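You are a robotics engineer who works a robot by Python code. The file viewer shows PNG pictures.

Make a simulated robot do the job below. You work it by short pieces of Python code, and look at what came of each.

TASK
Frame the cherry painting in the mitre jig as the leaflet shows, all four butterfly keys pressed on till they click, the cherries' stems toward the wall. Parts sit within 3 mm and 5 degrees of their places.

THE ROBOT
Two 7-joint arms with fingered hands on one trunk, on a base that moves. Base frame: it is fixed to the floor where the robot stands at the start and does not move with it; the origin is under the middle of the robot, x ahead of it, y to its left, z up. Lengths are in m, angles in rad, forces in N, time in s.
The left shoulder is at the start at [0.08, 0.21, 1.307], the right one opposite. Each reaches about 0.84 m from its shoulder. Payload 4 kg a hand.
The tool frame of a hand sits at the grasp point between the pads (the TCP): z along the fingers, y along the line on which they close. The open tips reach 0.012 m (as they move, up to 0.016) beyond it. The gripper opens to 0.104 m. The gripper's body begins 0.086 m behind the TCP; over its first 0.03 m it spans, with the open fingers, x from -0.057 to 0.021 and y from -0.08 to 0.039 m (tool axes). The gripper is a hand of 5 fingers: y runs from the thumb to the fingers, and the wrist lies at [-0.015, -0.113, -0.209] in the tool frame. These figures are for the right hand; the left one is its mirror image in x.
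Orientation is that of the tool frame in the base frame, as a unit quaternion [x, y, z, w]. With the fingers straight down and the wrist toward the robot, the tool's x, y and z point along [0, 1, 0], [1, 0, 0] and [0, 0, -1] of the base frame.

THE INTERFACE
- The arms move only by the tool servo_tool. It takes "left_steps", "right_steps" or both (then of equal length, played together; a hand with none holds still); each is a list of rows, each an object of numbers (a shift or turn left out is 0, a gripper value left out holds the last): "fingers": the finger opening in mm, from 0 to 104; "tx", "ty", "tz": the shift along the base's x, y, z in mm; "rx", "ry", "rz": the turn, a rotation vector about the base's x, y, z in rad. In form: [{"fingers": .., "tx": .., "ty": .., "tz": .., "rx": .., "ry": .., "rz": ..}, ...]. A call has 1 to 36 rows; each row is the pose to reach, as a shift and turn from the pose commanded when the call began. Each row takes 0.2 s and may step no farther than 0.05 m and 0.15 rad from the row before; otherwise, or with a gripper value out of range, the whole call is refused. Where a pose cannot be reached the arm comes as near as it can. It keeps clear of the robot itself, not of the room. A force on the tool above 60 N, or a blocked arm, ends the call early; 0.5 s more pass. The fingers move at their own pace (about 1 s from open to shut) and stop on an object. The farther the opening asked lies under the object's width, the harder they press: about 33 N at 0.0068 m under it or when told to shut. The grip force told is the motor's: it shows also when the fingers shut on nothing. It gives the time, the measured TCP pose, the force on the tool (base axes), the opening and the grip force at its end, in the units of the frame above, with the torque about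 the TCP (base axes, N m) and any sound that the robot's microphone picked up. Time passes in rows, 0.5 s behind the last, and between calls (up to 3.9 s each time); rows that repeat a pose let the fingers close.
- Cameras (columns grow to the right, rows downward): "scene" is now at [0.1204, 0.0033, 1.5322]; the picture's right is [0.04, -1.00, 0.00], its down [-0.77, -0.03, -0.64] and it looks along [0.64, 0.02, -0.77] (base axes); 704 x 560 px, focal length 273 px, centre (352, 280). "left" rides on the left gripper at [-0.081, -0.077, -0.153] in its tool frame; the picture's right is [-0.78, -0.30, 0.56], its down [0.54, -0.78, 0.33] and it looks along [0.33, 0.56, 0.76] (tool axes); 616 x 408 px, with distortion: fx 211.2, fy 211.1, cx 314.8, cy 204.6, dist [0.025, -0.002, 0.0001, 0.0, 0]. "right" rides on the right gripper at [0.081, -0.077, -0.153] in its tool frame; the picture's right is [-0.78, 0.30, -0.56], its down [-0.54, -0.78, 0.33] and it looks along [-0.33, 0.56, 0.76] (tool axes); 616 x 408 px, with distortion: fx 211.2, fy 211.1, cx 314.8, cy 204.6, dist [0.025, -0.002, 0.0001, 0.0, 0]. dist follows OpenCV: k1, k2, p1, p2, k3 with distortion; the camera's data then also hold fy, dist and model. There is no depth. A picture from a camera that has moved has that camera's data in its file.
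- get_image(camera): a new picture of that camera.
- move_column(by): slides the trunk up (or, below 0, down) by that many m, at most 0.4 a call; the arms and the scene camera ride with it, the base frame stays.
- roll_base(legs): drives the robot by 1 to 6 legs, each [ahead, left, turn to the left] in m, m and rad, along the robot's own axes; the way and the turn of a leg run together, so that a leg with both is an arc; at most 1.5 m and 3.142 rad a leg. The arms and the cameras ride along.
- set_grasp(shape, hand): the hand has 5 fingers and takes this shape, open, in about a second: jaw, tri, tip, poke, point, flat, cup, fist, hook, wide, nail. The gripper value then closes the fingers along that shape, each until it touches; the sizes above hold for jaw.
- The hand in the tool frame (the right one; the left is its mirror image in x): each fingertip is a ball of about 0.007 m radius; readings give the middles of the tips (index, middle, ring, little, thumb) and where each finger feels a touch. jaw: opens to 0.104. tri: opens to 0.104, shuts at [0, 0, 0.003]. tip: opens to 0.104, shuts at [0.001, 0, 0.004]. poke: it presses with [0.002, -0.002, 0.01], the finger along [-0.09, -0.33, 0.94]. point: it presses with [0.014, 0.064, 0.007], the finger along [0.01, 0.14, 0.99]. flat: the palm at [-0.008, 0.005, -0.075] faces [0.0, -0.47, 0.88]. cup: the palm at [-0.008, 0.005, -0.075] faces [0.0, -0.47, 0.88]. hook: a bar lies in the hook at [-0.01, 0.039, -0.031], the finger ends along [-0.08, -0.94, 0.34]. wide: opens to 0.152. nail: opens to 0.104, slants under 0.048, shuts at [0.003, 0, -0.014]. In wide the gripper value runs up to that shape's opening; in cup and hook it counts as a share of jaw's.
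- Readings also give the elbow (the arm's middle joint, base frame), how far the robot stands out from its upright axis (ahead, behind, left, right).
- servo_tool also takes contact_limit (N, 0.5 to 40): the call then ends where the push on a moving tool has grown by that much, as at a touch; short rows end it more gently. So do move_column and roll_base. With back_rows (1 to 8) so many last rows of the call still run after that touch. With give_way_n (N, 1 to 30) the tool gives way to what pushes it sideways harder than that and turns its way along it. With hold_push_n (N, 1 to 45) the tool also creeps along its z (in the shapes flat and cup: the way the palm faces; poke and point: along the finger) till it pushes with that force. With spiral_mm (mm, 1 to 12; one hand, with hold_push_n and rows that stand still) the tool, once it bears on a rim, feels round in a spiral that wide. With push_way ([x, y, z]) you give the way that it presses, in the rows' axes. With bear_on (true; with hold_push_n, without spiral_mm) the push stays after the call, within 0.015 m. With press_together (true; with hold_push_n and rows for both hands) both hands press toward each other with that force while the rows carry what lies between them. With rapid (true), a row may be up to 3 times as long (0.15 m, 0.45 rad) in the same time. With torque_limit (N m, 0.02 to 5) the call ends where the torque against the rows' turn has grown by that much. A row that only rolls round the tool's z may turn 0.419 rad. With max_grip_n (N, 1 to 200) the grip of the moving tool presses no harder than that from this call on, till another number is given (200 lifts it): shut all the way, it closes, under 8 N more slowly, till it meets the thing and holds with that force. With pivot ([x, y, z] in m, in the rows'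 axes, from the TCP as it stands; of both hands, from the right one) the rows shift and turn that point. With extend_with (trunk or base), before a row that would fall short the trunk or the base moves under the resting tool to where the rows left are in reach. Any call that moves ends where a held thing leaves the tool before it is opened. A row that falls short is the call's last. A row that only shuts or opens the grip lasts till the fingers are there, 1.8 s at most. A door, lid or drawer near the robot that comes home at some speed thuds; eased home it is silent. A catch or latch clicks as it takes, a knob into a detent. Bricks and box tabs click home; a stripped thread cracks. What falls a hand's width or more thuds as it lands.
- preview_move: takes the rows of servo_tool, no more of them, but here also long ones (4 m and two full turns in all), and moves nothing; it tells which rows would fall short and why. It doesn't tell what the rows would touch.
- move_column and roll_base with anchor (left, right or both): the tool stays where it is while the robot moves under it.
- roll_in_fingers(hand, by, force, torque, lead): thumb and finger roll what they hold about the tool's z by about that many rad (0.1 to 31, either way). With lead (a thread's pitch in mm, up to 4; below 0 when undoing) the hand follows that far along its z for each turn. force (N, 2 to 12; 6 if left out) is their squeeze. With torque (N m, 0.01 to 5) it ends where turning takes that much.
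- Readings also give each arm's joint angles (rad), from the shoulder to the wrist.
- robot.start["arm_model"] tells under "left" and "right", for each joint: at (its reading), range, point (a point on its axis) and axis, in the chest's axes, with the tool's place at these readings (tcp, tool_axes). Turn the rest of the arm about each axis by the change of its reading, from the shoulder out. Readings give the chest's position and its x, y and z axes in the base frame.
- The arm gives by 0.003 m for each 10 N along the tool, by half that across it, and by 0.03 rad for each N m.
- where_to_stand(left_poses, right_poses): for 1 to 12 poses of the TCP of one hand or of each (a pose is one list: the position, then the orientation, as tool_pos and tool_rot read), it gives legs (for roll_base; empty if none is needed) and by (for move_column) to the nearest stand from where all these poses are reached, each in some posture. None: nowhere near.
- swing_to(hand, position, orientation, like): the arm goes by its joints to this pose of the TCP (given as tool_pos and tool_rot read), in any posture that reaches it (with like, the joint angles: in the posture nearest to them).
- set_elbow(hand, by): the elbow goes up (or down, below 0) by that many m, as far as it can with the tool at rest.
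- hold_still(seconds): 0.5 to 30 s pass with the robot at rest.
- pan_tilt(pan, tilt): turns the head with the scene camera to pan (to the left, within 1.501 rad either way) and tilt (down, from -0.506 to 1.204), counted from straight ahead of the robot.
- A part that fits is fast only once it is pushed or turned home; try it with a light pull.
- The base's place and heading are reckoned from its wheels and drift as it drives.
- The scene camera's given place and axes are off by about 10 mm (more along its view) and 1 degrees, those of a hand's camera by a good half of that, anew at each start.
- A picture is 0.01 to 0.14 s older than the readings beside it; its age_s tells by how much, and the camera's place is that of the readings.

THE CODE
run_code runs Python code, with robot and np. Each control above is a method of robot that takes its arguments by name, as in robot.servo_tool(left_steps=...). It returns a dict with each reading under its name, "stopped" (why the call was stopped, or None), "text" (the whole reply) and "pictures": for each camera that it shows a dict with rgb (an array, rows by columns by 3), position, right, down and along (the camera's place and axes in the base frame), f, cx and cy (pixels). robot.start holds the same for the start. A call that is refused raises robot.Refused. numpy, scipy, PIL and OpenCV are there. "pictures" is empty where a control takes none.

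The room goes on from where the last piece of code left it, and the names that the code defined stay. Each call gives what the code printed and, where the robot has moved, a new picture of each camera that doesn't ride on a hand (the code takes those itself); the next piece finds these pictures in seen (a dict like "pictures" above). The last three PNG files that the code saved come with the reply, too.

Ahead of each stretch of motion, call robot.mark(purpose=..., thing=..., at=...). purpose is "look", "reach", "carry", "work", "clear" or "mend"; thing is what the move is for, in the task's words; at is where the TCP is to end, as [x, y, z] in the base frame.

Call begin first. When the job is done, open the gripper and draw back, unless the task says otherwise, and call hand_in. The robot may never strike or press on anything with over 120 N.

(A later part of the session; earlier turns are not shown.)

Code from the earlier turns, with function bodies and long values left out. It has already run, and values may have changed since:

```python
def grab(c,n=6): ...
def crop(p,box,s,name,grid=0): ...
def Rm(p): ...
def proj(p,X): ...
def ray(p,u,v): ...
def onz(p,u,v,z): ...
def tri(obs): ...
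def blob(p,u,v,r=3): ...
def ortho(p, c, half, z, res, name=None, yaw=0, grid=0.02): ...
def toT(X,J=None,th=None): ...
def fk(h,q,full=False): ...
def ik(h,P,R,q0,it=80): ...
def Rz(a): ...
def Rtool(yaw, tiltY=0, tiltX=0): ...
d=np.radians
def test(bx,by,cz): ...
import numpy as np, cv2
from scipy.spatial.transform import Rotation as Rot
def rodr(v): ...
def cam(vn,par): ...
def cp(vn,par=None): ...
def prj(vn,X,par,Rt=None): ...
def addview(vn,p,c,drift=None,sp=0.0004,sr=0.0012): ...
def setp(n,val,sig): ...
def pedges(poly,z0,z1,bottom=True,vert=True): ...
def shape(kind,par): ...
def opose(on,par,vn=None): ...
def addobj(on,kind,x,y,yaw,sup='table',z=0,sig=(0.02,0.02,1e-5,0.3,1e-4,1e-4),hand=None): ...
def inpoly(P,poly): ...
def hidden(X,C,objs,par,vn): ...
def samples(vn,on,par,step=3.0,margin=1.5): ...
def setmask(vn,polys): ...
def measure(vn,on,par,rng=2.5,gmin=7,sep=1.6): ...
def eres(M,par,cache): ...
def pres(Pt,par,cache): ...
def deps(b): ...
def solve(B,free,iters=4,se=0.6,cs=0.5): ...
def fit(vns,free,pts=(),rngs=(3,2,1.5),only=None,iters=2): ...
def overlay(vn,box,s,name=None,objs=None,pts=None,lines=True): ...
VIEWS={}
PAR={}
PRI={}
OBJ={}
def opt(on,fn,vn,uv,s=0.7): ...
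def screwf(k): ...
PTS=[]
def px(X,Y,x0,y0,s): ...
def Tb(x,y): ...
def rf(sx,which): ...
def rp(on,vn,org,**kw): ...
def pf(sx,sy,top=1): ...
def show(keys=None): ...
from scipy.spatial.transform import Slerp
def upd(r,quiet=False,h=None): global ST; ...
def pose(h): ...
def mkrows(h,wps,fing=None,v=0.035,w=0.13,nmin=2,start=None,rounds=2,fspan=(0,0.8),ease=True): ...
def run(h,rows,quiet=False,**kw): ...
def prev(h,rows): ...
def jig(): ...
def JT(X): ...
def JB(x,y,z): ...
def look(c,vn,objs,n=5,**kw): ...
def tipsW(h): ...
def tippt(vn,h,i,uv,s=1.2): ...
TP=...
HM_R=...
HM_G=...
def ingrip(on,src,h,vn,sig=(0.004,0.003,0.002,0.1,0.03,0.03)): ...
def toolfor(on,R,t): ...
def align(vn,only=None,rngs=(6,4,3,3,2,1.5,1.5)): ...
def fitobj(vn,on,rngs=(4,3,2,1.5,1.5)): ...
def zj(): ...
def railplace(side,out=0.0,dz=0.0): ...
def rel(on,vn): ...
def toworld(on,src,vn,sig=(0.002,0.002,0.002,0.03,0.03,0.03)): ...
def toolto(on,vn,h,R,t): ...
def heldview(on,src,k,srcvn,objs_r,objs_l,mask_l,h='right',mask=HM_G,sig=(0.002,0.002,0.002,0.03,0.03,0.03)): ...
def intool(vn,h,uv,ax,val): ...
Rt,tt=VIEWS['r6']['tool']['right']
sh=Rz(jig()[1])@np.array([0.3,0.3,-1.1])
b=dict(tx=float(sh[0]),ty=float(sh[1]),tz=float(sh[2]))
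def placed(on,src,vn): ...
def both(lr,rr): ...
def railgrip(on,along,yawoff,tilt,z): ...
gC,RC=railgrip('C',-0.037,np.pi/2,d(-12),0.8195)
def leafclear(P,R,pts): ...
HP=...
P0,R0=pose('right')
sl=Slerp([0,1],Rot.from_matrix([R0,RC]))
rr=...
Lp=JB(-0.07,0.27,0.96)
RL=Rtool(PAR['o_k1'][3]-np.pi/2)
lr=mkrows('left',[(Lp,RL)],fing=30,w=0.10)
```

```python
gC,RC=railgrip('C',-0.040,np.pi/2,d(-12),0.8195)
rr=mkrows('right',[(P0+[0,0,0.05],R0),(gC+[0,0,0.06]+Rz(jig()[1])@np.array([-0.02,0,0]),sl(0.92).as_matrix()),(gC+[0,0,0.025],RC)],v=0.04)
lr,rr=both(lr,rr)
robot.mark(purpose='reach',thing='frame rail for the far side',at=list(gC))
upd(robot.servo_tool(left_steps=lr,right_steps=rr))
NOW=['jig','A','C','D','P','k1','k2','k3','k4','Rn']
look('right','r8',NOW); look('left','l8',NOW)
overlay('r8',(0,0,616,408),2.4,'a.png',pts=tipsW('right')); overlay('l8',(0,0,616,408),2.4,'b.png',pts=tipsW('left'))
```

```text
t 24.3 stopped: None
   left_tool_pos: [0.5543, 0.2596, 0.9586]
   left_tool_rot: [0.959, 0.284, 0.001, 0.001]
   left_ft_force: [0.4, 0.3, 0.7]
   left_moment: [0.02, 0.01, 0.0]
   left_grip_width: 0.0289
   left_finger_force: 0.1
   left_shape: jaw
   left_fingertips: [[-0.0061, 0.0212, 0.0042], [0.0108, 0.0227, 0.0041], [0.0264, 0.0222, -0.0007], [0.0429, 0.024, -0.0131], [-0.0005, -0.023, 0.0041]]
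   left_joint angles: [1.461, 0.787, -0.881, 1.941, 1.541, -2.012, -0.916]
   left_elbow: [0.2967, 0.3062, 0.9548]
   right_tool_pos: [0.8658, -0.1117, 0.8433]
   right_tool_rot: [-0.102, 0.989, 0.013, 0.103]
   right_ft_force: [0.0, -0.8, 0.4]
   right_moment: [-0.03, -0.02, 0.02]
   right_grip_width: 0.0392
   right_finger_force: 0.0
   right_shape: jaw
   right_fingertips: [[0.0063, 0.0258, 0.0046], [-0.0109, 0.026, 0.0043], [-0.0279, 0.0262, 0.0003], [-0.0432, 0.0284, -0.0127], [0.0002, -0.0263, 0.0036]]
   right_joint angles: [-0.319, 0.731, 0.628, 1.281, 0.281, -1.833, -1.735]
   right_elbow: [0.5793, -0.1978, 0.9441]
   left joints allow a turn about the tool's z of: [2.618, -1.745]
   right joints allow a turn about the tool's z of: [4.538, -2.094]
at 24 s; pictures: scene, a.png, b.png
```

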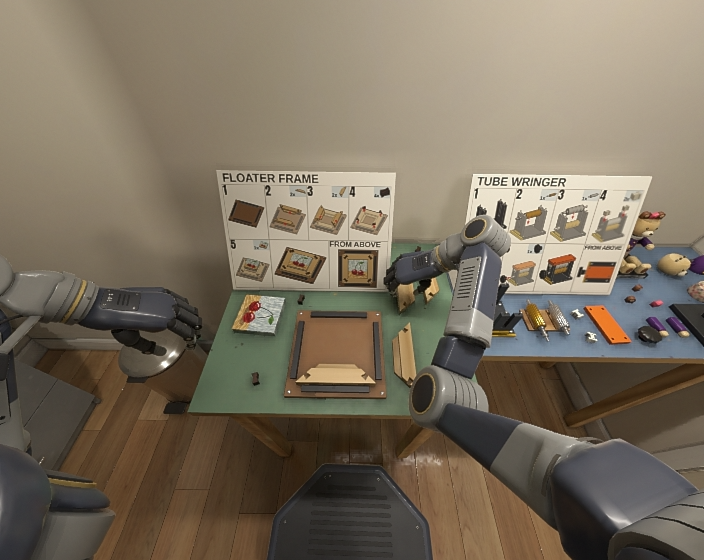

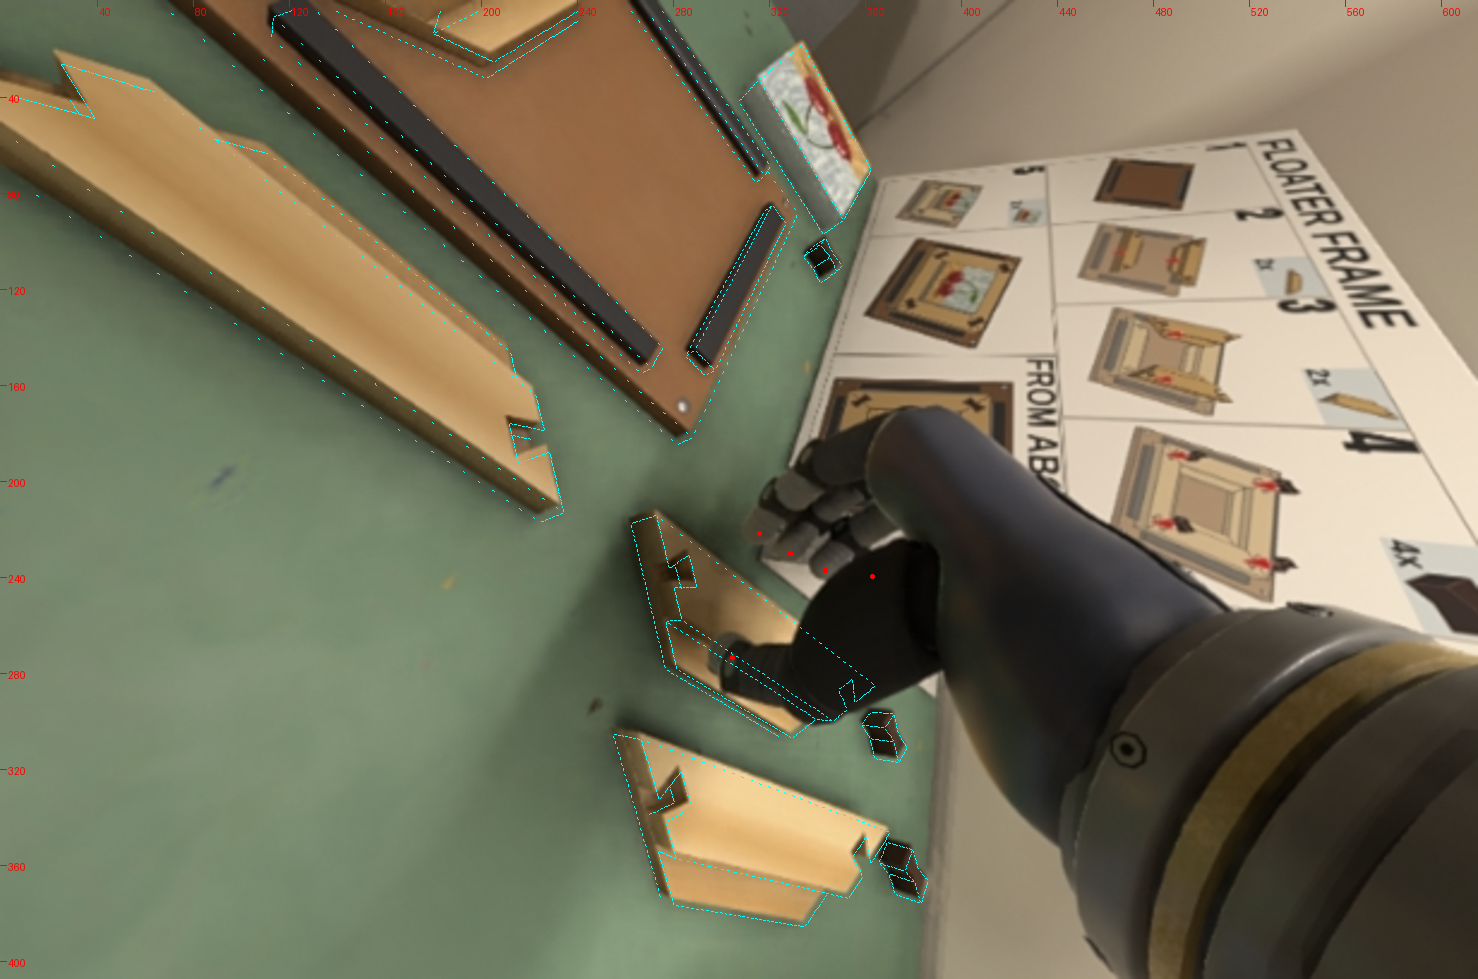

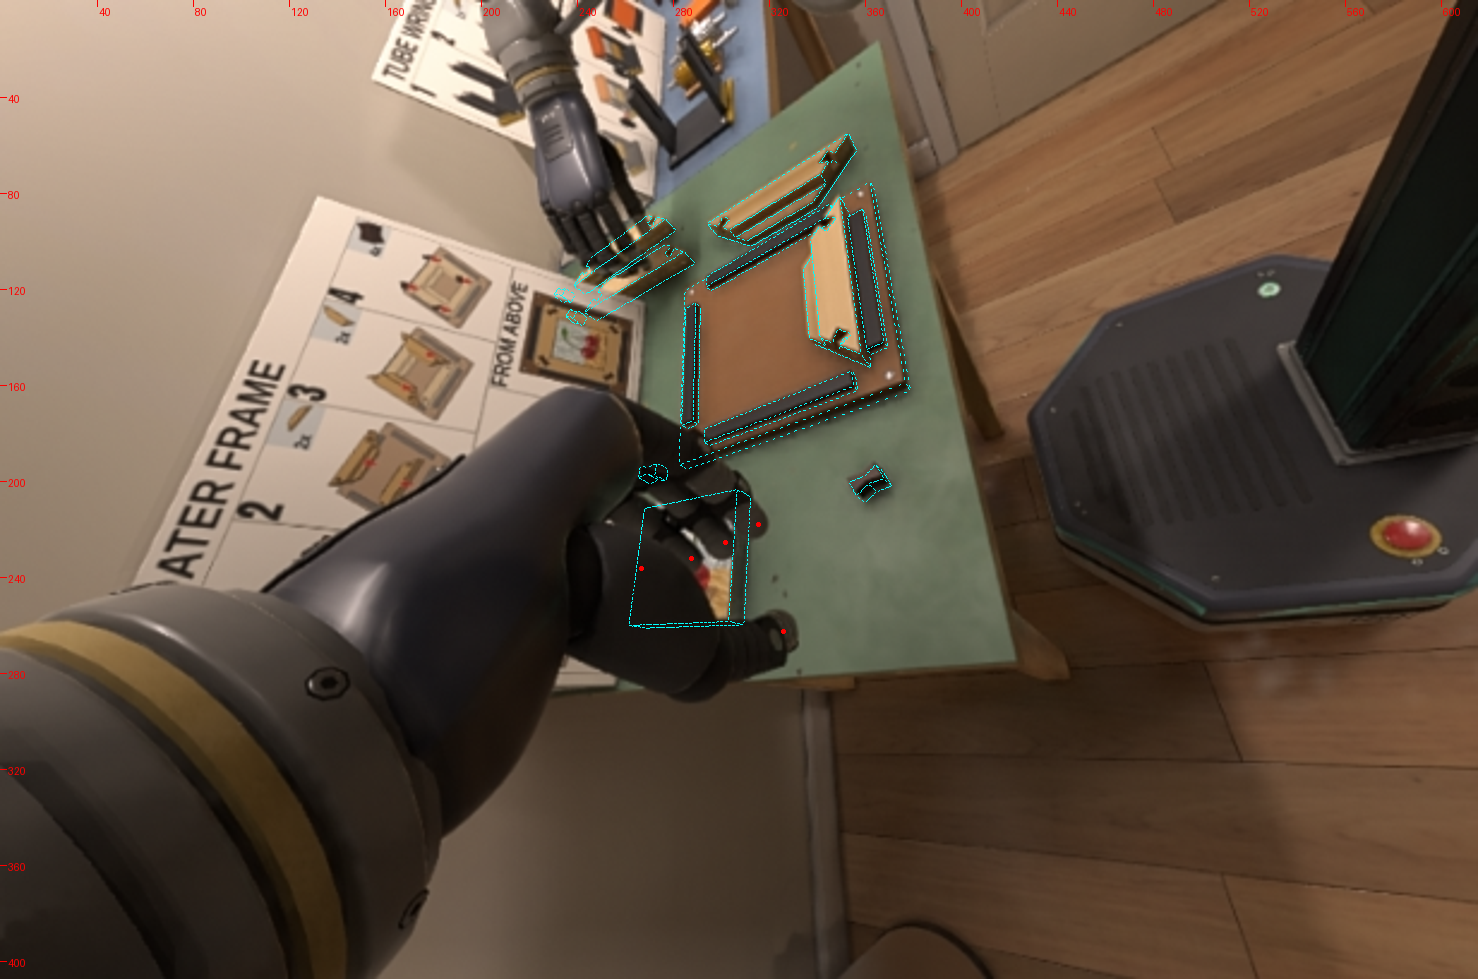

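```python
HM_L=[(630-x,y) for x,y in HM_R]
setmask('r8',[HM_R]); setmask('l8',[[(262,160),(325,205),(325,240),(335,255),(335,300),(200,300)],[(215,60),(275,60),(275,118),(262,130),(215,140)]])
VIEWS['l8']['objs']=['jig','A','k1','Rn']
align('r8',rngs=(7,6,5,4,3,2,1.5)); align('l8')
TP+=[tippt('l8','left',0,px(757,523,0,0,2.4),2)]
USE=[v for v in VIEWS if v not in('s5','r4','s0','l0','r0')]
def gfit(vns=None,rngs=(1.5,1.5)):
    vns=vns or USE; objs={o for v in vns for o in VIEWS[v]['objs']}
    fr=[k for k in PAR if k[:2] in('m_','d_','zt')]+['v_'+v for v in vns]+['o_'+o for o in objs]
    e,B=fit(vns,fr,PTS+TP,rngs=rngs); print('res',e); return fr
fr=gfit(); show(fr)
def truepose(vn,h):
    Rt,tt=VIEWS[vn]['tool'][h]; e=PAR['v_'+vn]; c0=VIEWS[vn]['p']['position']; Q=rodr(e[3:]); return c0+Q@(tt-c0)+e[:3],Q@Rt
print(truepose('r8','right')[0]-pose('right')[0])
overlay('r8',(230,180,410,400),6,'a.png',pts=tipsW('right'))
```

```text
r8 res 0.16 [ 2.1 -0.8 -0.3 -1.  -2.3 -0.8] 886
l8 res 0.25 [-0.7  1.2 -0.  -0.3  0.4  0.4] 520
res 0.12914301199545525
m_scene [-4.   5.5 13.2  1.2 10.7  0.8] [1.4 1.4 1.  2.4 2.4 1.9]
m_left [-0.4  2.8 -7.5 -8.2  6.7  7.3] [0.5 0.4 0.6 1.1 1.1 1.1]
m_right [ -0.8  -1.5 -11.4   5.2   2.1  -8.8] [0.4 0.3 0.5 0.9 0.8 0.9]
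zt [800.] [0.5]
d_jig [104.5  11.6  83.   13.5  69.7   6.8  95.5   0.6] [0.1 0.1 0.1 0.  0.1 0.1 0.2 0.4]
d_rail [164.1  29.9  14.   18.7   7.8  25.4   3.8   6.9  11.2  10.6] [0.2 0.  0.  0.1 0.1 0.1 0.1 0.1 0.  0.2]
d_key [10.7  3.3  6.2 15.5] [0.1 0.1 0.1 0.2]
d_paint [50.9 51.  18.6] [0.1 0.1 0.1]
v_s1 [-0.   0.1  0.  -0.3 -0.3  0.1] [0.6 0.6 0.6 1.6 1.6 1.5]
v_l1 [ 0.7  0.2  1.1 -0.5 -0.2  0.1] [0.4 0.4 0.3 1.1 1.1 0.8]
v_r1 [ 0.1  0.  -0.7 -0.1 -0.5  0.1] [0.4 0.3 0.3 1.  1.1 0.6]
v_r2 [ 0.7 -0.3  0.2  0.5 -1.1 -0.9] [0.4 0.4 0.2 1.3 0.9 0.7]
v_s2 [ 0.  -0.1 -0.1  0.2  0.2 -0.2] [0.6 0.6 0.6 1.6 1.6 1.5]
v_l2 [ 0.2 -0.2 -0.2  0.5  1.5  0.1] [0.4 0.4 0.3 1.1 1.1 0.8]
v_r3 [-0.4  0.4  0.6  0.2  0.1  1. ] [0.3 0.3 0.2 1.  0.8 0.6]
v_r5 [ 0.   0.2  0.   0.3 -0.5 -1. ] [0.2 0.2 0.2 0.7 0.8 0.7]
v_l5 [-0.1  0.  -0.2 -0.   0.5 -0.1] [0.3 0.3 0.3 0.9 0.9 0.8]
v_r6 [-0.6 -0.  -0.2 -0.5  0.8 -1.1] [0.2 0.2 0.2 0.7 0.8 0.7]
v_l6 [-0.1  0.  -0.3  0.1  0.5 -0.1] [0.3 0.3 0.3 0.9 0.9 0.8]
v_r7 [ 0.6 -0.4 -0.  -1.  -0.1  0.2] [0.2 0.3 0.2 0.7 0.8 0.7]
v_r8 [ 0.2 -0.2 -0.2 -0.1 -0.2  0.4] [0.3 0.3 0.2 0.8 0.8 0.6]
v_l8 [-0.1  0.1  0.2 -1.2 -0.3  0. ] [0.4 0.4 0.4 0.9 1.  1. ]
o_jig [685.8  16.7   0.  237.3   0.   -0. ] [0.2 0.2 0.  1.1 0.1 0.1]
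o_B [ 733.  -191.8    0.   219.4   -0.    -0. ] [0.3 0.3 0.  1.6 0.1 0.1]
o_P [  727.9   229.4     0.  -1422.9     0.      0. ] [0.4 0.4 0.  1.7 0.1 0.1]
o_k4 [1063.  -130.4    0.  -267.6   -0.    -0. ] [ 0.7  0.5  0.  30.1  0.1  0.1]
o_k2 [798.  148.3   0.   81.3  -0.   -0. ] [ 0.3  0.3  0.  12.7  0.1  0.1]
o_A [ 713.7 -152.5    0.  3357.3    0.     0. ] [0.2 0.2 0.  1.2 0.1 0.1]
o_B5 [ 603.9   -3.4  829.1 1854.4   25.3   -4.5] [0.3 0.3 0.6 2.1 6.4 3.9]
o_k3 [1015.6  -82.2    0.  -410.9    0.     0. ] [ 0.7  0.5  0.  56.3  0.1  0.1]
o_Rn [ 605.8   -3.2    0.  1806.5    0.     0. ] [0.3 0.3 0.  2.1 0.  0. ]
o_C [900.3 -90.4   0.  211.1  -0.   -0. ] [0.3 0.3 0.  1.4 0.1 0.1]
o_B6 [ 605.6   -3.1  812.3 1806.5   -4.4    2.8] [0.3 0.3 0.6 2.2 8.6 4.1]
o_k1 [578.8 166.8   0.  570.2  -0.    0. ] [0.3 0.3 0.  8.4 0.1 0.1]
o_D [ 946.6 -149.2    0.   280.7   -0.    -0. ] [0.4 0.3 0.  1.3 0.1 0.1]
[ 0.0002 -0.0001 -0.0002]
at 24 s; pictures: a.png
```

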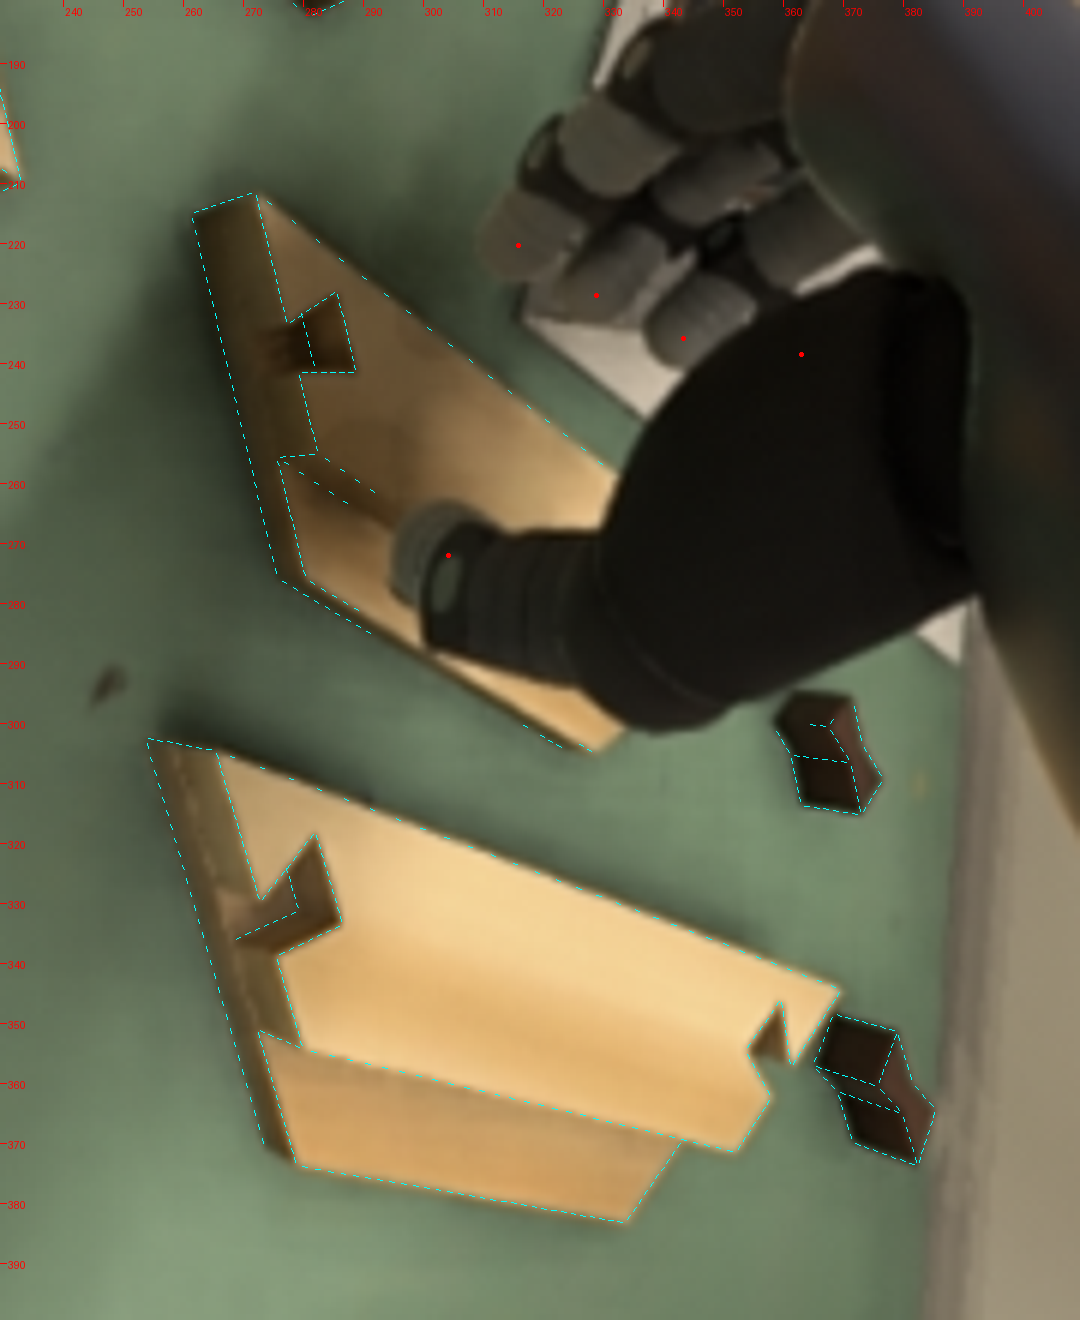

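```python
def corr(vn,h,P,R):
    Pt,Rt=truepose(vn,h); Pm,Rm__=pose(h); return Pm+(P-Pt),R@Rt.T@Rm__
gC,RC=railgrip('C',-0.040,np.pi/2,d(-12),0.8197)
w=corr('r8','right',gC,RC)
r=run('right',mkrows('right',[(w[0]+[0,0,0.012],w[1]),w],v=0.0045,ease=False,rounds=0),contact_limit=2.5)
if not r['stopped'] or r['right_tool_pos'][2]<0.8215:
    run('right',[dict(fingers=20)],max_grip_n=18)
look('right','r9',NOW); setmask('r9',[HM_G])
overlay('r9',(230,180,410,400),6,'a.png',pts=tipsW('right'))
```

```text
t 26.0 stopped: None
   right_tool_pos: [0.8641, -0.113, 0.8198]
   right_tool_rot: [-0.106, 0.989, 0.006, 0.103]
   right_ft_force: [0.7, -0.1, -0.4]
   right_moment: [0.01, 0.01, 0.0]
   right_grip_width: 0.0392
   right_finger_force: 0.0
   right_shape: jaw
   right_fingertips: [[0.0063, 0.0258, 0.0046], [-0.0109, 0.026, 0.0043], [-0.0279, 0.0262, 0.0003], [-0.0432, 0.0284, -0.0127], [0.0002, -0.0263, 0.0036]]
   right_joint angles: [-0.314, 0.696, 0.625, 1.25, 0.288, -1.784, -1.768]
   right_elbow: [0.5718, -0.2007, 0.9341]
   right joints allow a turn about the tool's z of: [4.538, -1.92]
t 27.3 stopped: None
   right_tool_pos: [0.8643, -0.1131, 0.8201]
   right_tool_rot: [-0.108, 0.989, 0.009, 0.103]
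   right_ft_force: [-0.2, 0.5, -0.2]
   right_mean force: [-0.15, 0.02, 0.42]
   right_moment: [0.04, -0.05, 0.04]
   right_grip_width: 0.0248
   right_finger_force: 17.9
   right_shape: jaw
   right_fingertips: [[0.0059, 0.0192, 0.0039], [-0.0111, 0.0188, 0.0042], [-0.0276, 0.0158, 0.0014], [-0.0431, 0.0156, -0.0121], [0.001, -0.02, 0.0019]]
   right_touch: [[0.006, 0.0154, 0.0034], [-0.011, 0.0146, 0.0043], [-0.0282, 0.0141, 0.0074], -, [0.0007, -0.0161, 0.0026]]
   right_joint angles: [-0.314, 0.696, 0.625, 1.25, 0.29, -1.784, -1.768]
   right_elbow: [0.5718, -0.2007, 0.9341]
   right joints allow a turn about the tool's z of: [4.538, -1.92]
at 27 s; pictures: scene, a.png
```

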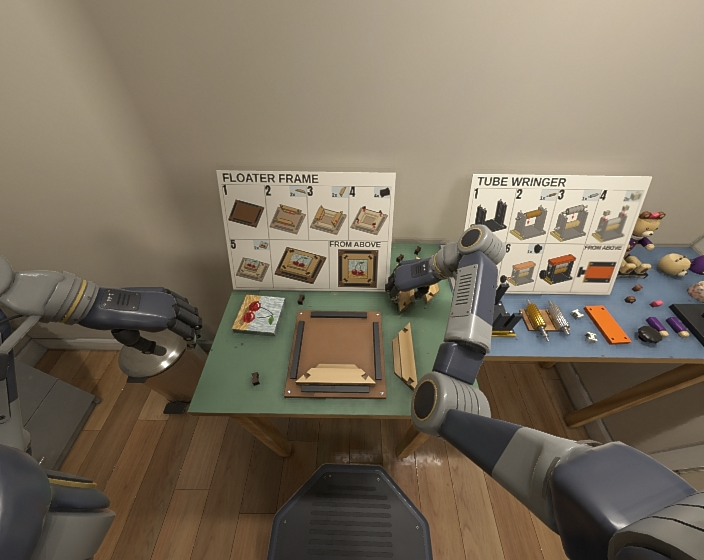

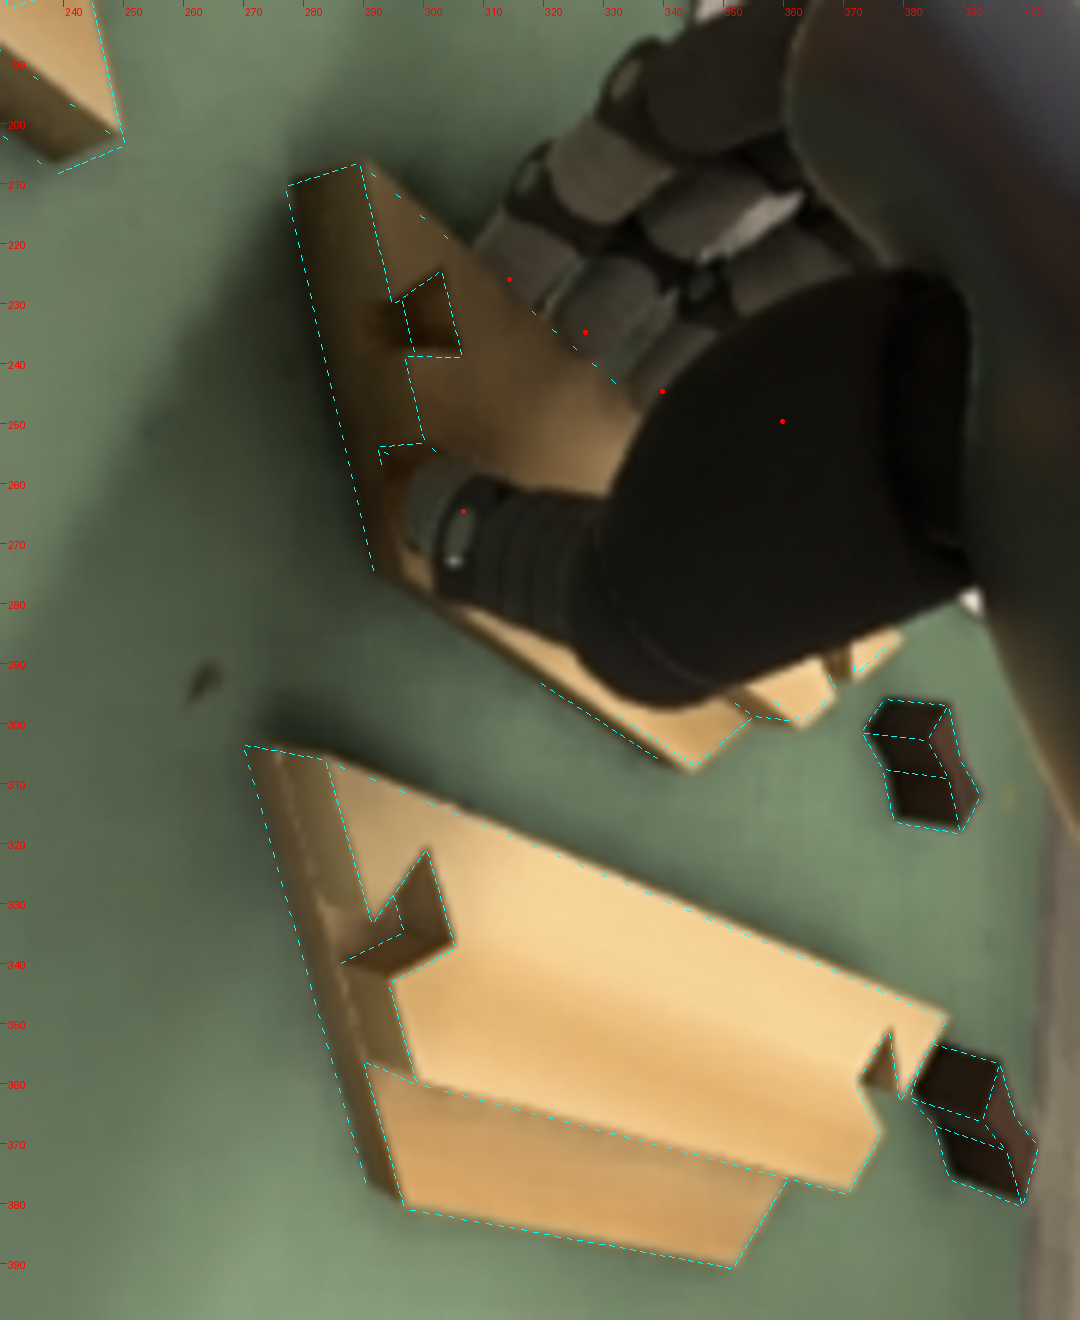

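```python
align('r9',only=[o for o in NOW if o!='C'])
ingrip('Ch','C','right','r9',sig=(0.002,0.002,0.0007,0.05,0.01,0.01)); VIEWS['r9']['objs']=[o for o in NOW if o!='C']+['Ch']; fitobj('r9','Ch')
def rowposes(h,rows):
    P0,R0=pose(h); return [(P0+np.array([r.get(k,0) for k in('tx','ty','tz')])/1000,rodr([r.get(k,0) for k in('rx','ry','rz')])@R0) for r in rows]
def heldpts(on):
    x=PAR['o_'+on]; F=np.diag([1.,-1,-1]); Rl=F@rodr([0,0,x[3]])@rodr([x[4],x[5],0])
    E=shape(OBJ[on]['kind'],PAR)[1]; Q=np.vstack([E[:,0]+(E[:,1]-E[:,0])*s for s in(0,.25,.5,.75)])
    return [(q,0) for q in Q@Rl.T+F@x[:3]]
P1,R1=toolfor('Ch',*railplace('far',-0.001,0.016)); P0,R0=pose('right'); sl=Slerp([0,1],Rot.from_matrix([R0,R1]))
wps=[(JB(0.138,-0.172,0.862),R0),(JB(0.065,-0.14,0.875),sl(0.5).as_matrix()),(P1+[0,0,0.022],R1),(P1,R1)]
rows=mkrows('right',wps); prev('right',rows); hp=heldpts('Ch')
for P,R in rowposes('right',rows): print(JT(P),leafclear(P,R,HP).min(),leafclear(P,R,hp).min(),'low %.3f'%min((P+R@q)[2] for q,_ in hp))
```

```text
r9 res 0.12 [ 0.9 -0.2 -0.8 -0.3 -0.3 -0.5] 731
res 0.12 72 o_Ch [ -35.2  -14.1  -27.6 3113.1    1.5  204.2] [0.4 0.3 0.6 3.9 8.1 4.4]
15 every row is in reach
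right fingertips at the last pose, as now bent (base frame): [[0.757, 0.079, 0.843], [0.762, 0.062, 0.847], [0.763, 0.046, 0.853], [0.766, 0.035, 0.869], [0.721, 0.064, 0.847]]
[ 0.1407 -0.1699  0.839 ] 16.0 27.0 low 0.819
[ 0.1274 -0.1668  0.8599] 36.0 29.0 low 0.840
[ 0.1191 -0.1635  0.8638] 42.0 36.0 low 0.844
[ 0.1093 -0.1594  0.8671] 51.0 43.0 low 0.847
[ 0.0969 -0.154   0.8693] 60.0 52.0 low 0.849
[ 0.0855 -0.1465  0.8713] 69.0 61.0 low 0.851
[ 0.0756 -0.1362  0.8729] 78.0 69.0 low 0.853
[ 0.0681 -0.1211  0.8739] 84.0 74.0 low 0.854
[ 0.0652 -0.0966  0.8737] 87.0 73.0 low 0.854
[ 0.0654 -0.0661  0.8728] 86.0 71.0 low 0.853
[ 0.0655 -0.0357  0.8719] 87.0 73.0 low 0.852
[ 0.0657 -0.0052  0.8709] 88.0 83.0 low 0.851
[0.0658 0.0186 0.8694] 89.0 95.0 low 0.849
[0.0659 0.0396 0.858 ] 84.0 96.0 low 0.838
[0.0659 0.0396 0.8476] 79.0 91.0 low 0.828
at 27 s; pictures: scene
```

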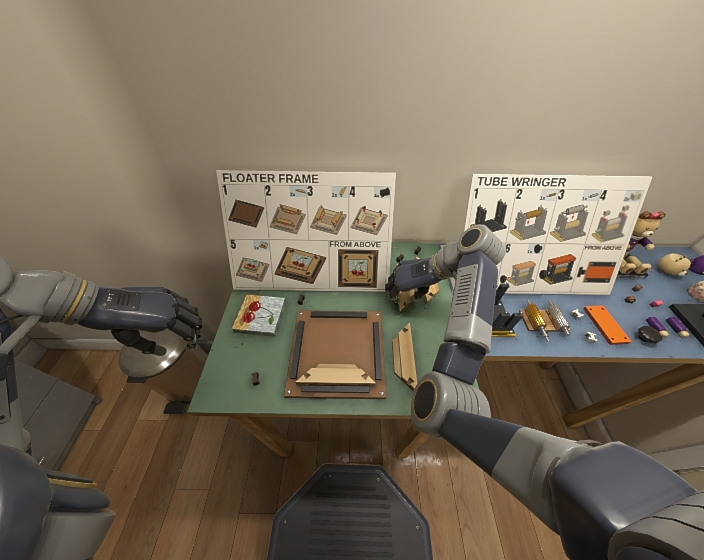

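```python
robot.mark(purpose='carry',thing='frame rail for the far side',at=list(P1-[0,0,0.016]))
run('right',mkrows('right',[wps[0]]))
NOW.remove('C')
look('right','r10',NOW+['Ch']); setmask('r10',[HM_G]); align('r10')
PRI['o_Ch']=(PAR['o_Ch'].copy(),np.array([0.002,0.002,0.001,0.05,0.04,0.06])); fitobj('r10','Ch'); rel('Ch','r10')
overlay('r10',(230,180,410,400),6,'a.png',pts=tipsW('right'))
```

```text
t 28.4 stopped: None
   right_tool_pos: [0.8594, -0.1187, 0.8628]
   right_tool_rot: [-0.106, 0.989, 0.008, 0.103]
   right_ft_force: [0.2, -0.3, -1.0]
   right_moment: [0.02, 0.02, -0.04]
   right_grip_width: 0.0226
   right_finger_force: 16.1
   right_shape: jaw
   right_fingertips: [[0.0059, 0.0192, 0.0039], [-0.0111, 0.0188, 0.0042], [-0.0276, 0.0134, -0.0006], [-0.0431, 0.0156, -0.0121], [0.001, -0.0206, 0.0024]]
   right_touch: [[0.0058, 0.015, 0.0037], [-0.0109, 0.0139, 0.004], [-0.0268, 0.0132, 0.0073], -, [0.0003, -0.0156, 0.0037]]
   right_joint angles: [-0.307, 0.742, 0.606, 1.339, 0.286, -1.901, -1.71]
   right_elbow: [0.5844, -0.1958, 0.9434]
   right joints allow a turn about the tool's z of: [4.712, -2.094]
r10 res 0.13 [ 0.5 -0.4  0.6  0.5 -0.6 -0.7] 892
res 0.12 84 o_Ch [ -34.   -13.5  -28.5 3110.7    7.3  226.2] [ 0.5  0.3  0.7  4.2 13.2  5.1]
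Ch in jig frame mm [ 176.9  -160.57   30.95] yaw -3.12 tilt [0.46 1.06]
at 28 s; pictures: scene, a.png
```

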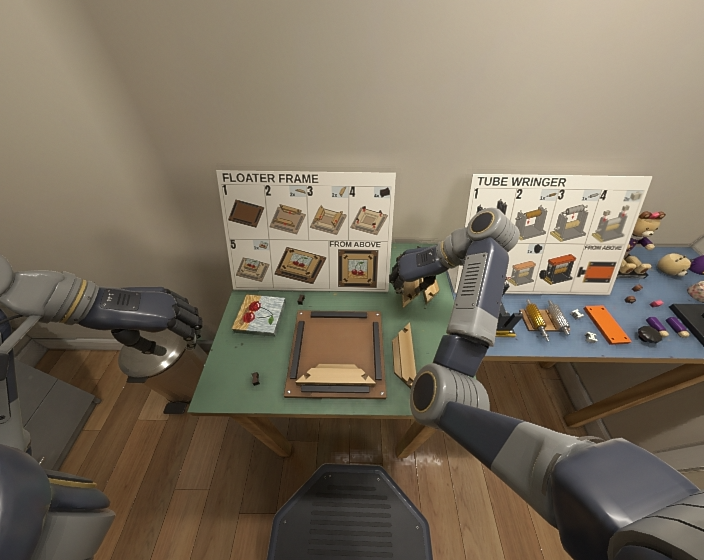

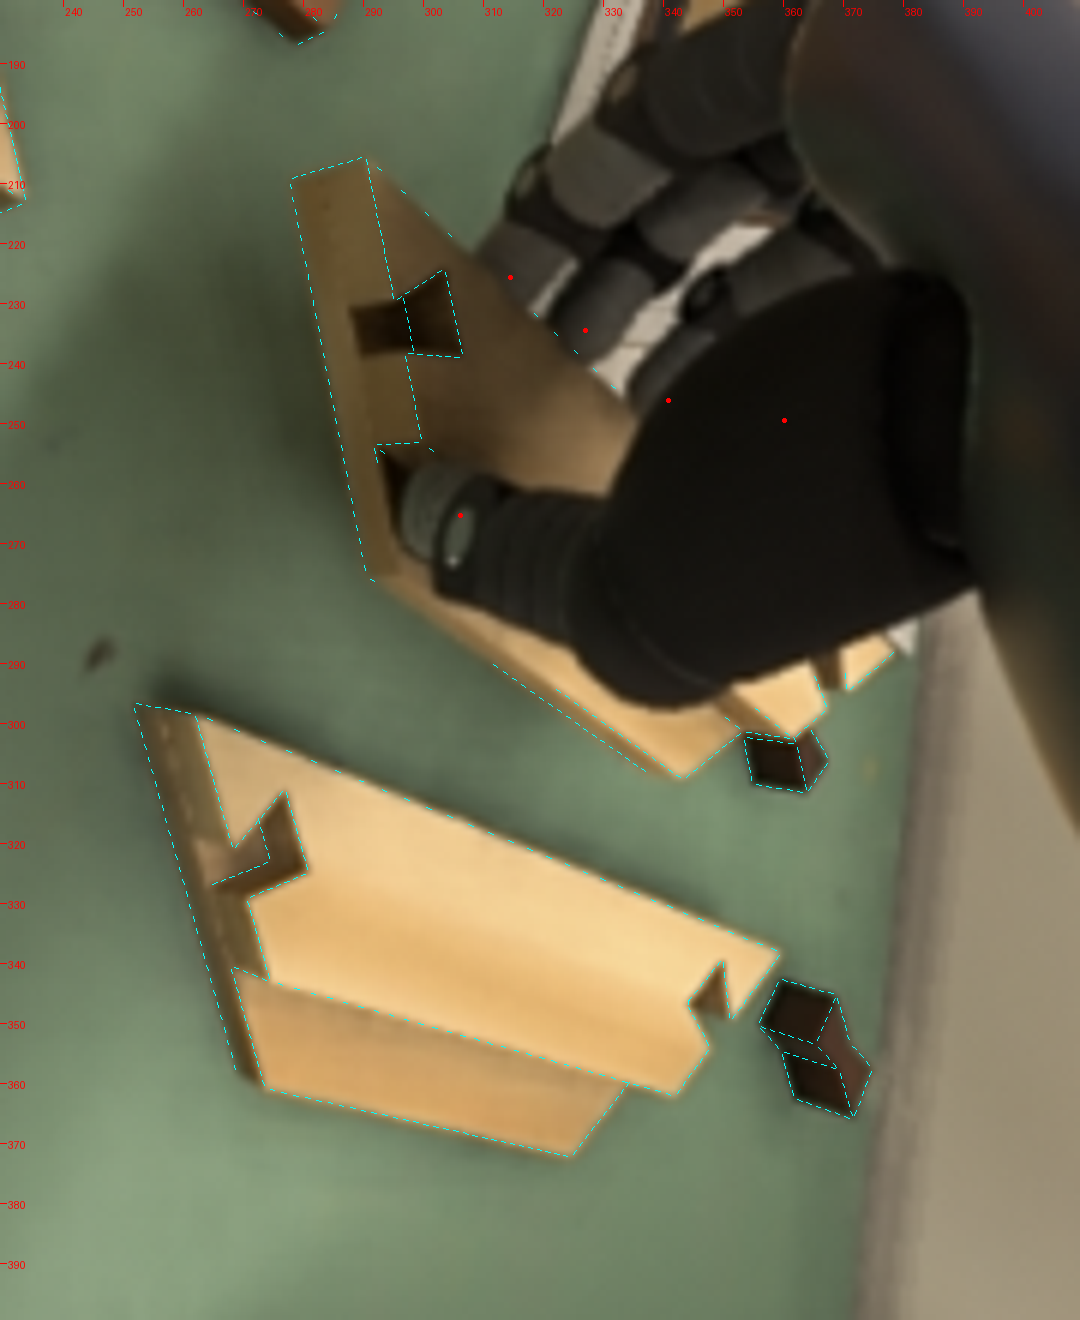

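```python
P1,R1=toolfor('Ch',*railplace('far',-0.001,0.016)); P0,R0=pose('right'); sl=Slerp([0,1],Rot.from_matrix([R0,R1]))
rows=mkrows('right',[(JB(0.065,-0.14,0.875),sl(0.5).as_matrix()),(P1+[0,0,0.022],R1),(P1,R1)])
run('right',rows)
look('right','r11',['jig','A','P','k1','k2','Rn','Ch']); setmask('r11',[HM_G]); align('r11')
PRI['o_Ch']=(PAR['o_Ch'].copy(),np.array([0.002,0.002,0.001,0.03,0.03,0.03])); fitobj('r11','Ch'); rel('Ch','r11')
look('left','l11',['jig','k1','Rn'])
overlay('r11',(60,60,420,408),4,'a.png'); overlay('l11',(240,40,420,220),7,'b.png')
```

```text
t 31.7 stopped: None
   right_tool_pos: [0.7443, 0.0685, 0.8459]
   right_tool_rot: [0.602, 0.79, -0.075, 0.086]
   right_ft_force: [-0.1, -0.2, -1.0]
   right_moment: [-0.06, -0.01, -0.01]
   right_grip_width: 0.0212
   right_finger_force: 7.9
   right_shape: jaw
   right_fingertips: [[0.0059, 0.0192, 0.0039], [-0.0108, 0.0166, 0.0029], [-0.0283, 0.0112, 0.0002], [-0.0413, 0.0139, -0.0119], [0.0, -0.0207, 0.0025]]
   right_touch: [[0.0059, 0.0136, 0.0033], [-0.0117, 0.0133, 0.0104], -, -, [0.0006, -0.0156, 0.0041]]
   right_joint angles: [-1.203, 0.665, 0.541, 1.372, -0.846, -1.485, 0.429]
   right_elbow: [0.4403, -0.1318, 0.9287]
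   right joints allow a turn about the tool's z of: [1.396, -2.618]
r11 res 0.18 [-0.7 -0.8  0.2  2.1 -0.7  1.1] 568
res 0.35 77 o_Ch [ -31.   -12.8  -29.1 3175.1    4.1  264.3] [ 0.6  0.4  0.8  6.1 14.   8.3]
Ch in jig frame mm [82.1  -0.04 12.77] yaw -86.39 tilt [-0.99  2.2 ]
at 32 s; pictures: scene, a.png, b.png
```

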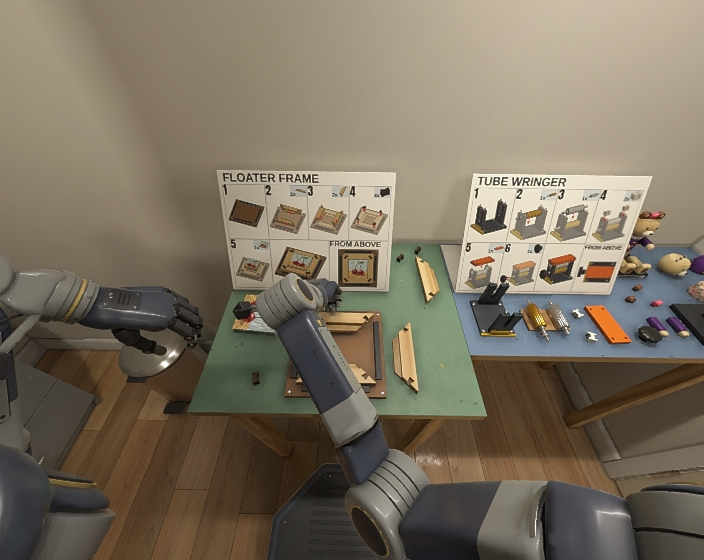

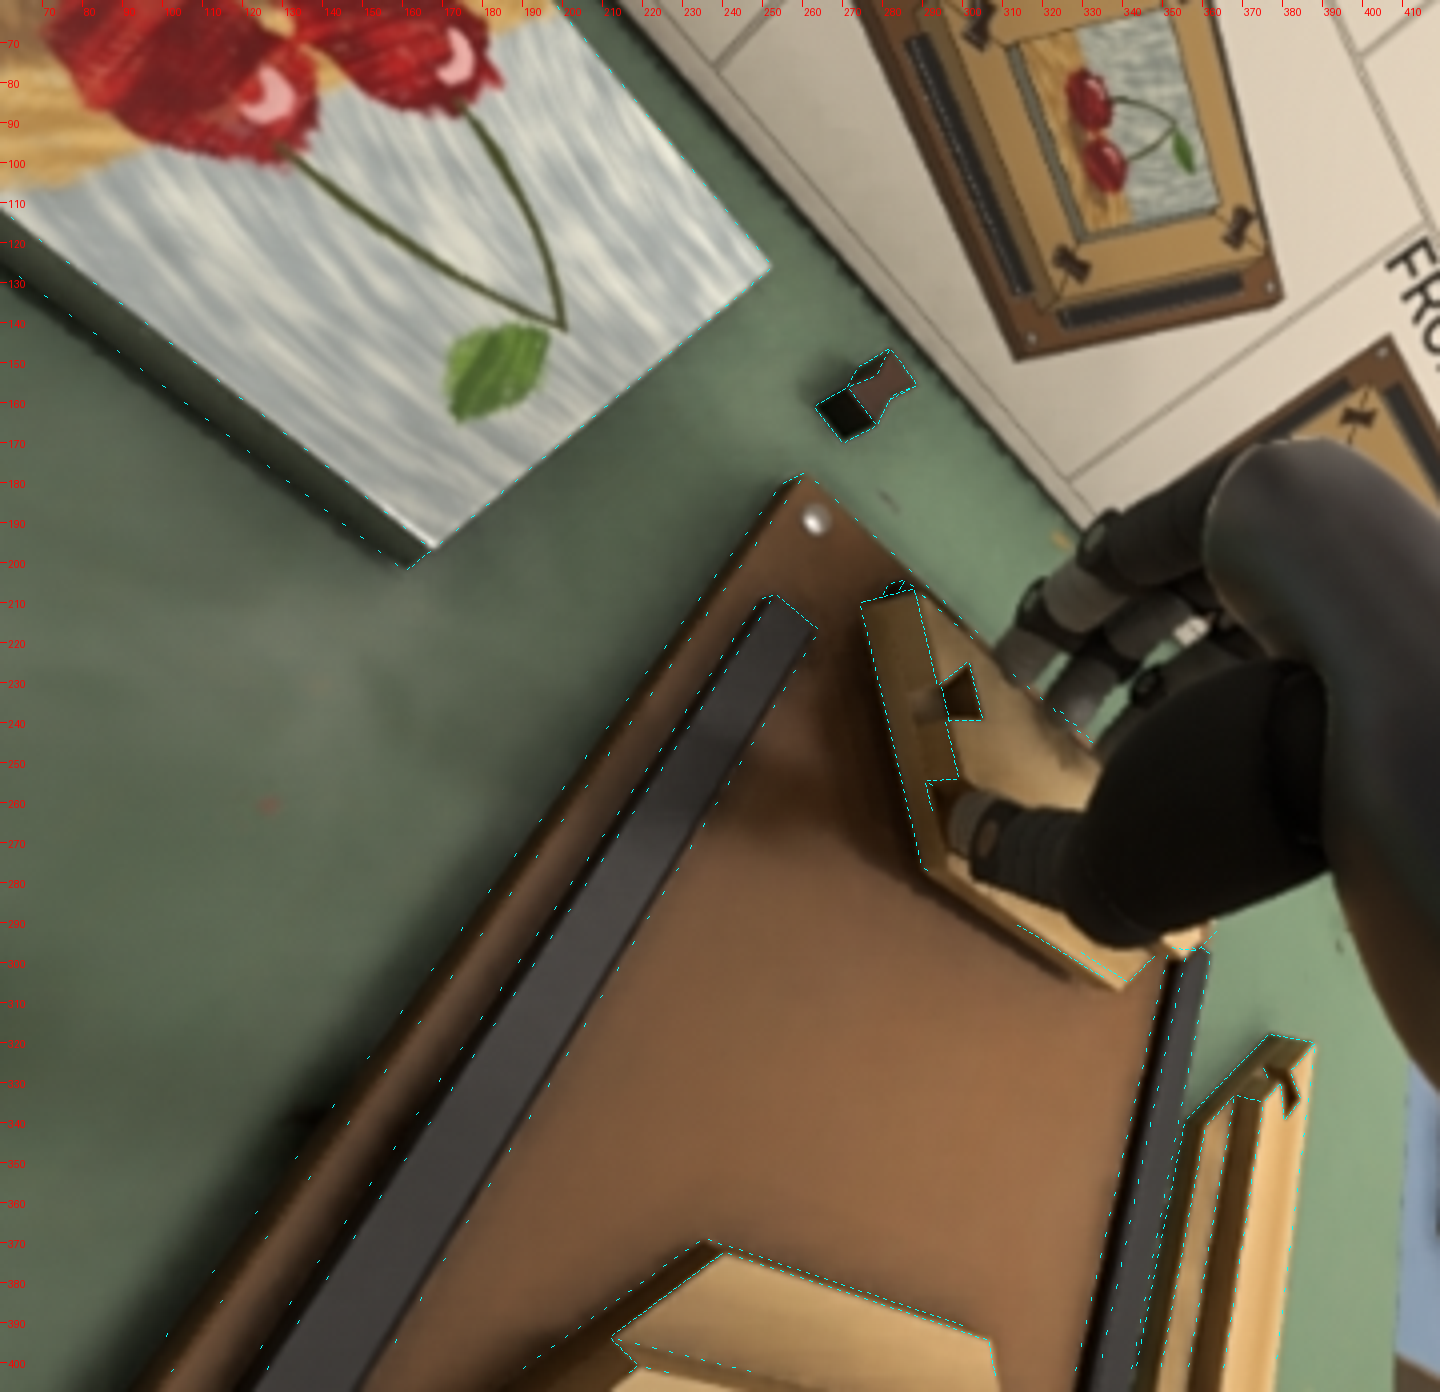

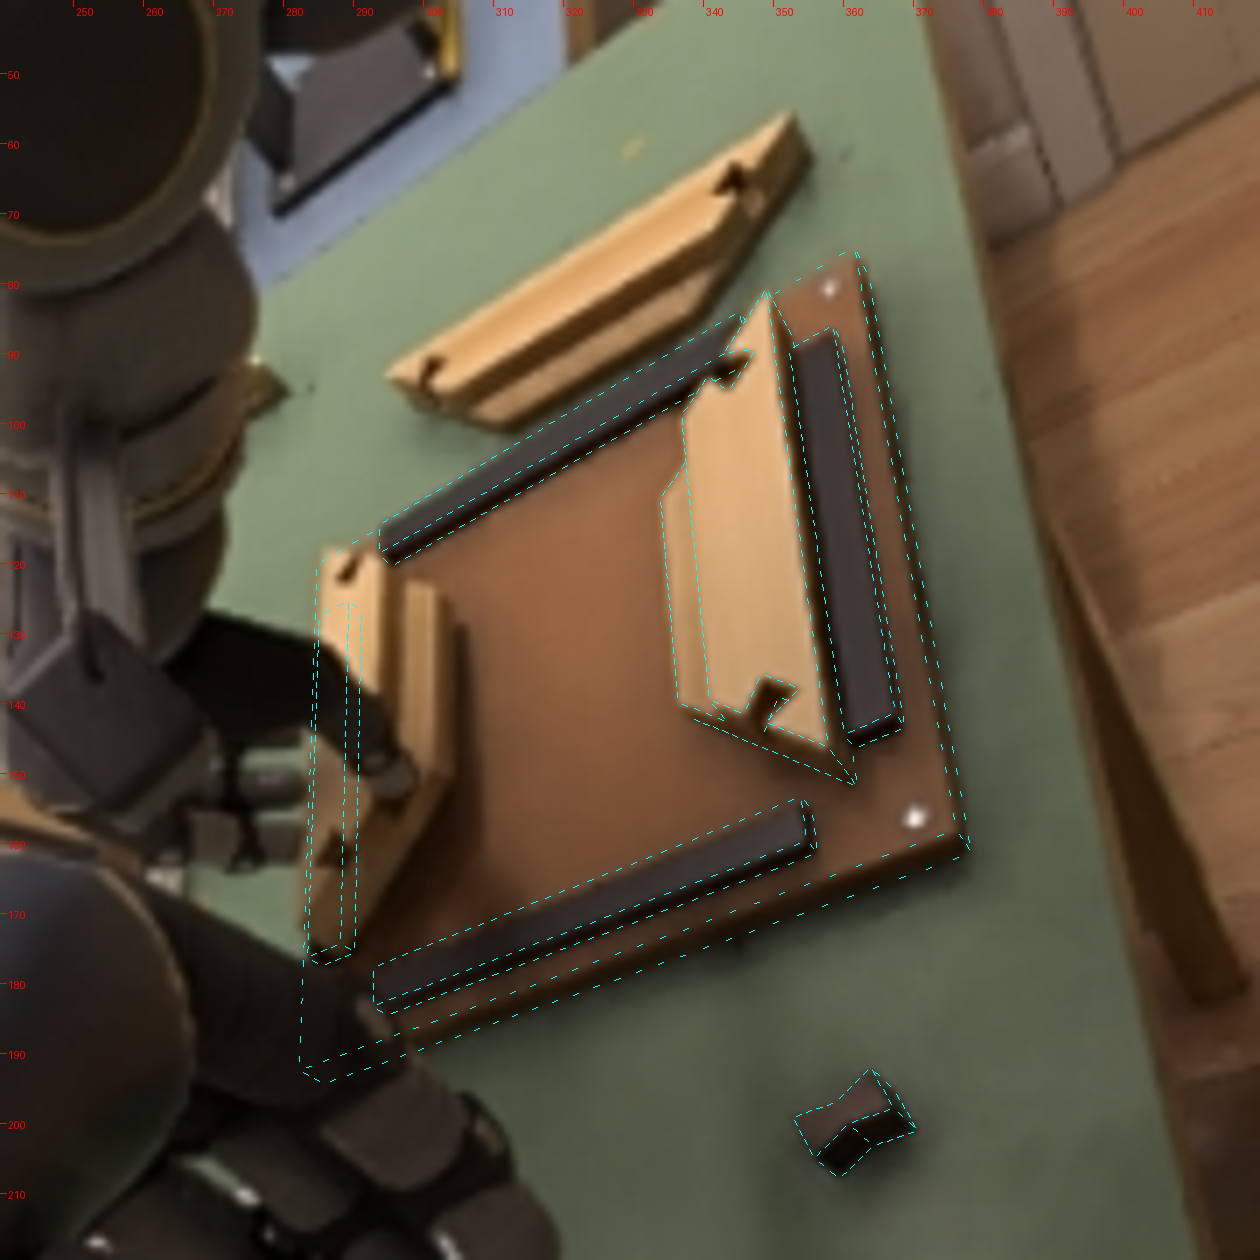

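```python
toworld('C11','Ch','r11',sig=(0.004,0.004,0.004,0.1,0.1,0.1))
VIEWS['r11']['objs']=['jig','A','P','k1','k2','Rn','C11']; VIEWS['l11']['objs']=['jig','A','k1','Rn','C11']
setmask('l11',[[(240,40),(278,40),(278,125),(290,133),(301,150),(294,158),(280,148),(280,172),(325,205),(325,300),(240,300)]])
align('l11',only=['jig','A','k1','Rn'])
PAR['o_C11'][5]+=0.03; PAR['o_C11'][2]-=0.001
fitobj(['r11','l11'],'C11',rngs=(4,3,3,2,2,1.5,1.5)); rel('C11','r11')
R_,t_=opose('C11',PAR)
for q in [(0.082,0,0),(-0.082,0,0),(0.038,-0.044,0),(-0.038,-0.044,0)]: print(np.round((JT(R_@np.array(q)+t_)-[0,0,zj()])*1000,1))
overlay('r11',(240,180,400,330),8,'a.png'); overlay('l11',(260,90,340,200),10,'b.png')
```

```text
l11 res 0.17 [ 0.  -0.1  0.3 -1.3 -0.6 -0. ] 450
res 0.10 139 o_C11 [  764.     33.5   818.6 -1298.7  -115.1    77.6] [ 0.4  0.5  0.6  4.3 10.8  5. ]
C11 in jig frame mm [79.91 -2.05  6.97] yaw -88.26 tilt [-6.61  4.43]
[ 82.4 -83.8   0.6]
[77.4 79.7 13.3]
[ 37.4 -41.6   9.1]
[35.1 34.1 15. ]
at 32 s; pictures: a.png, b.png
```

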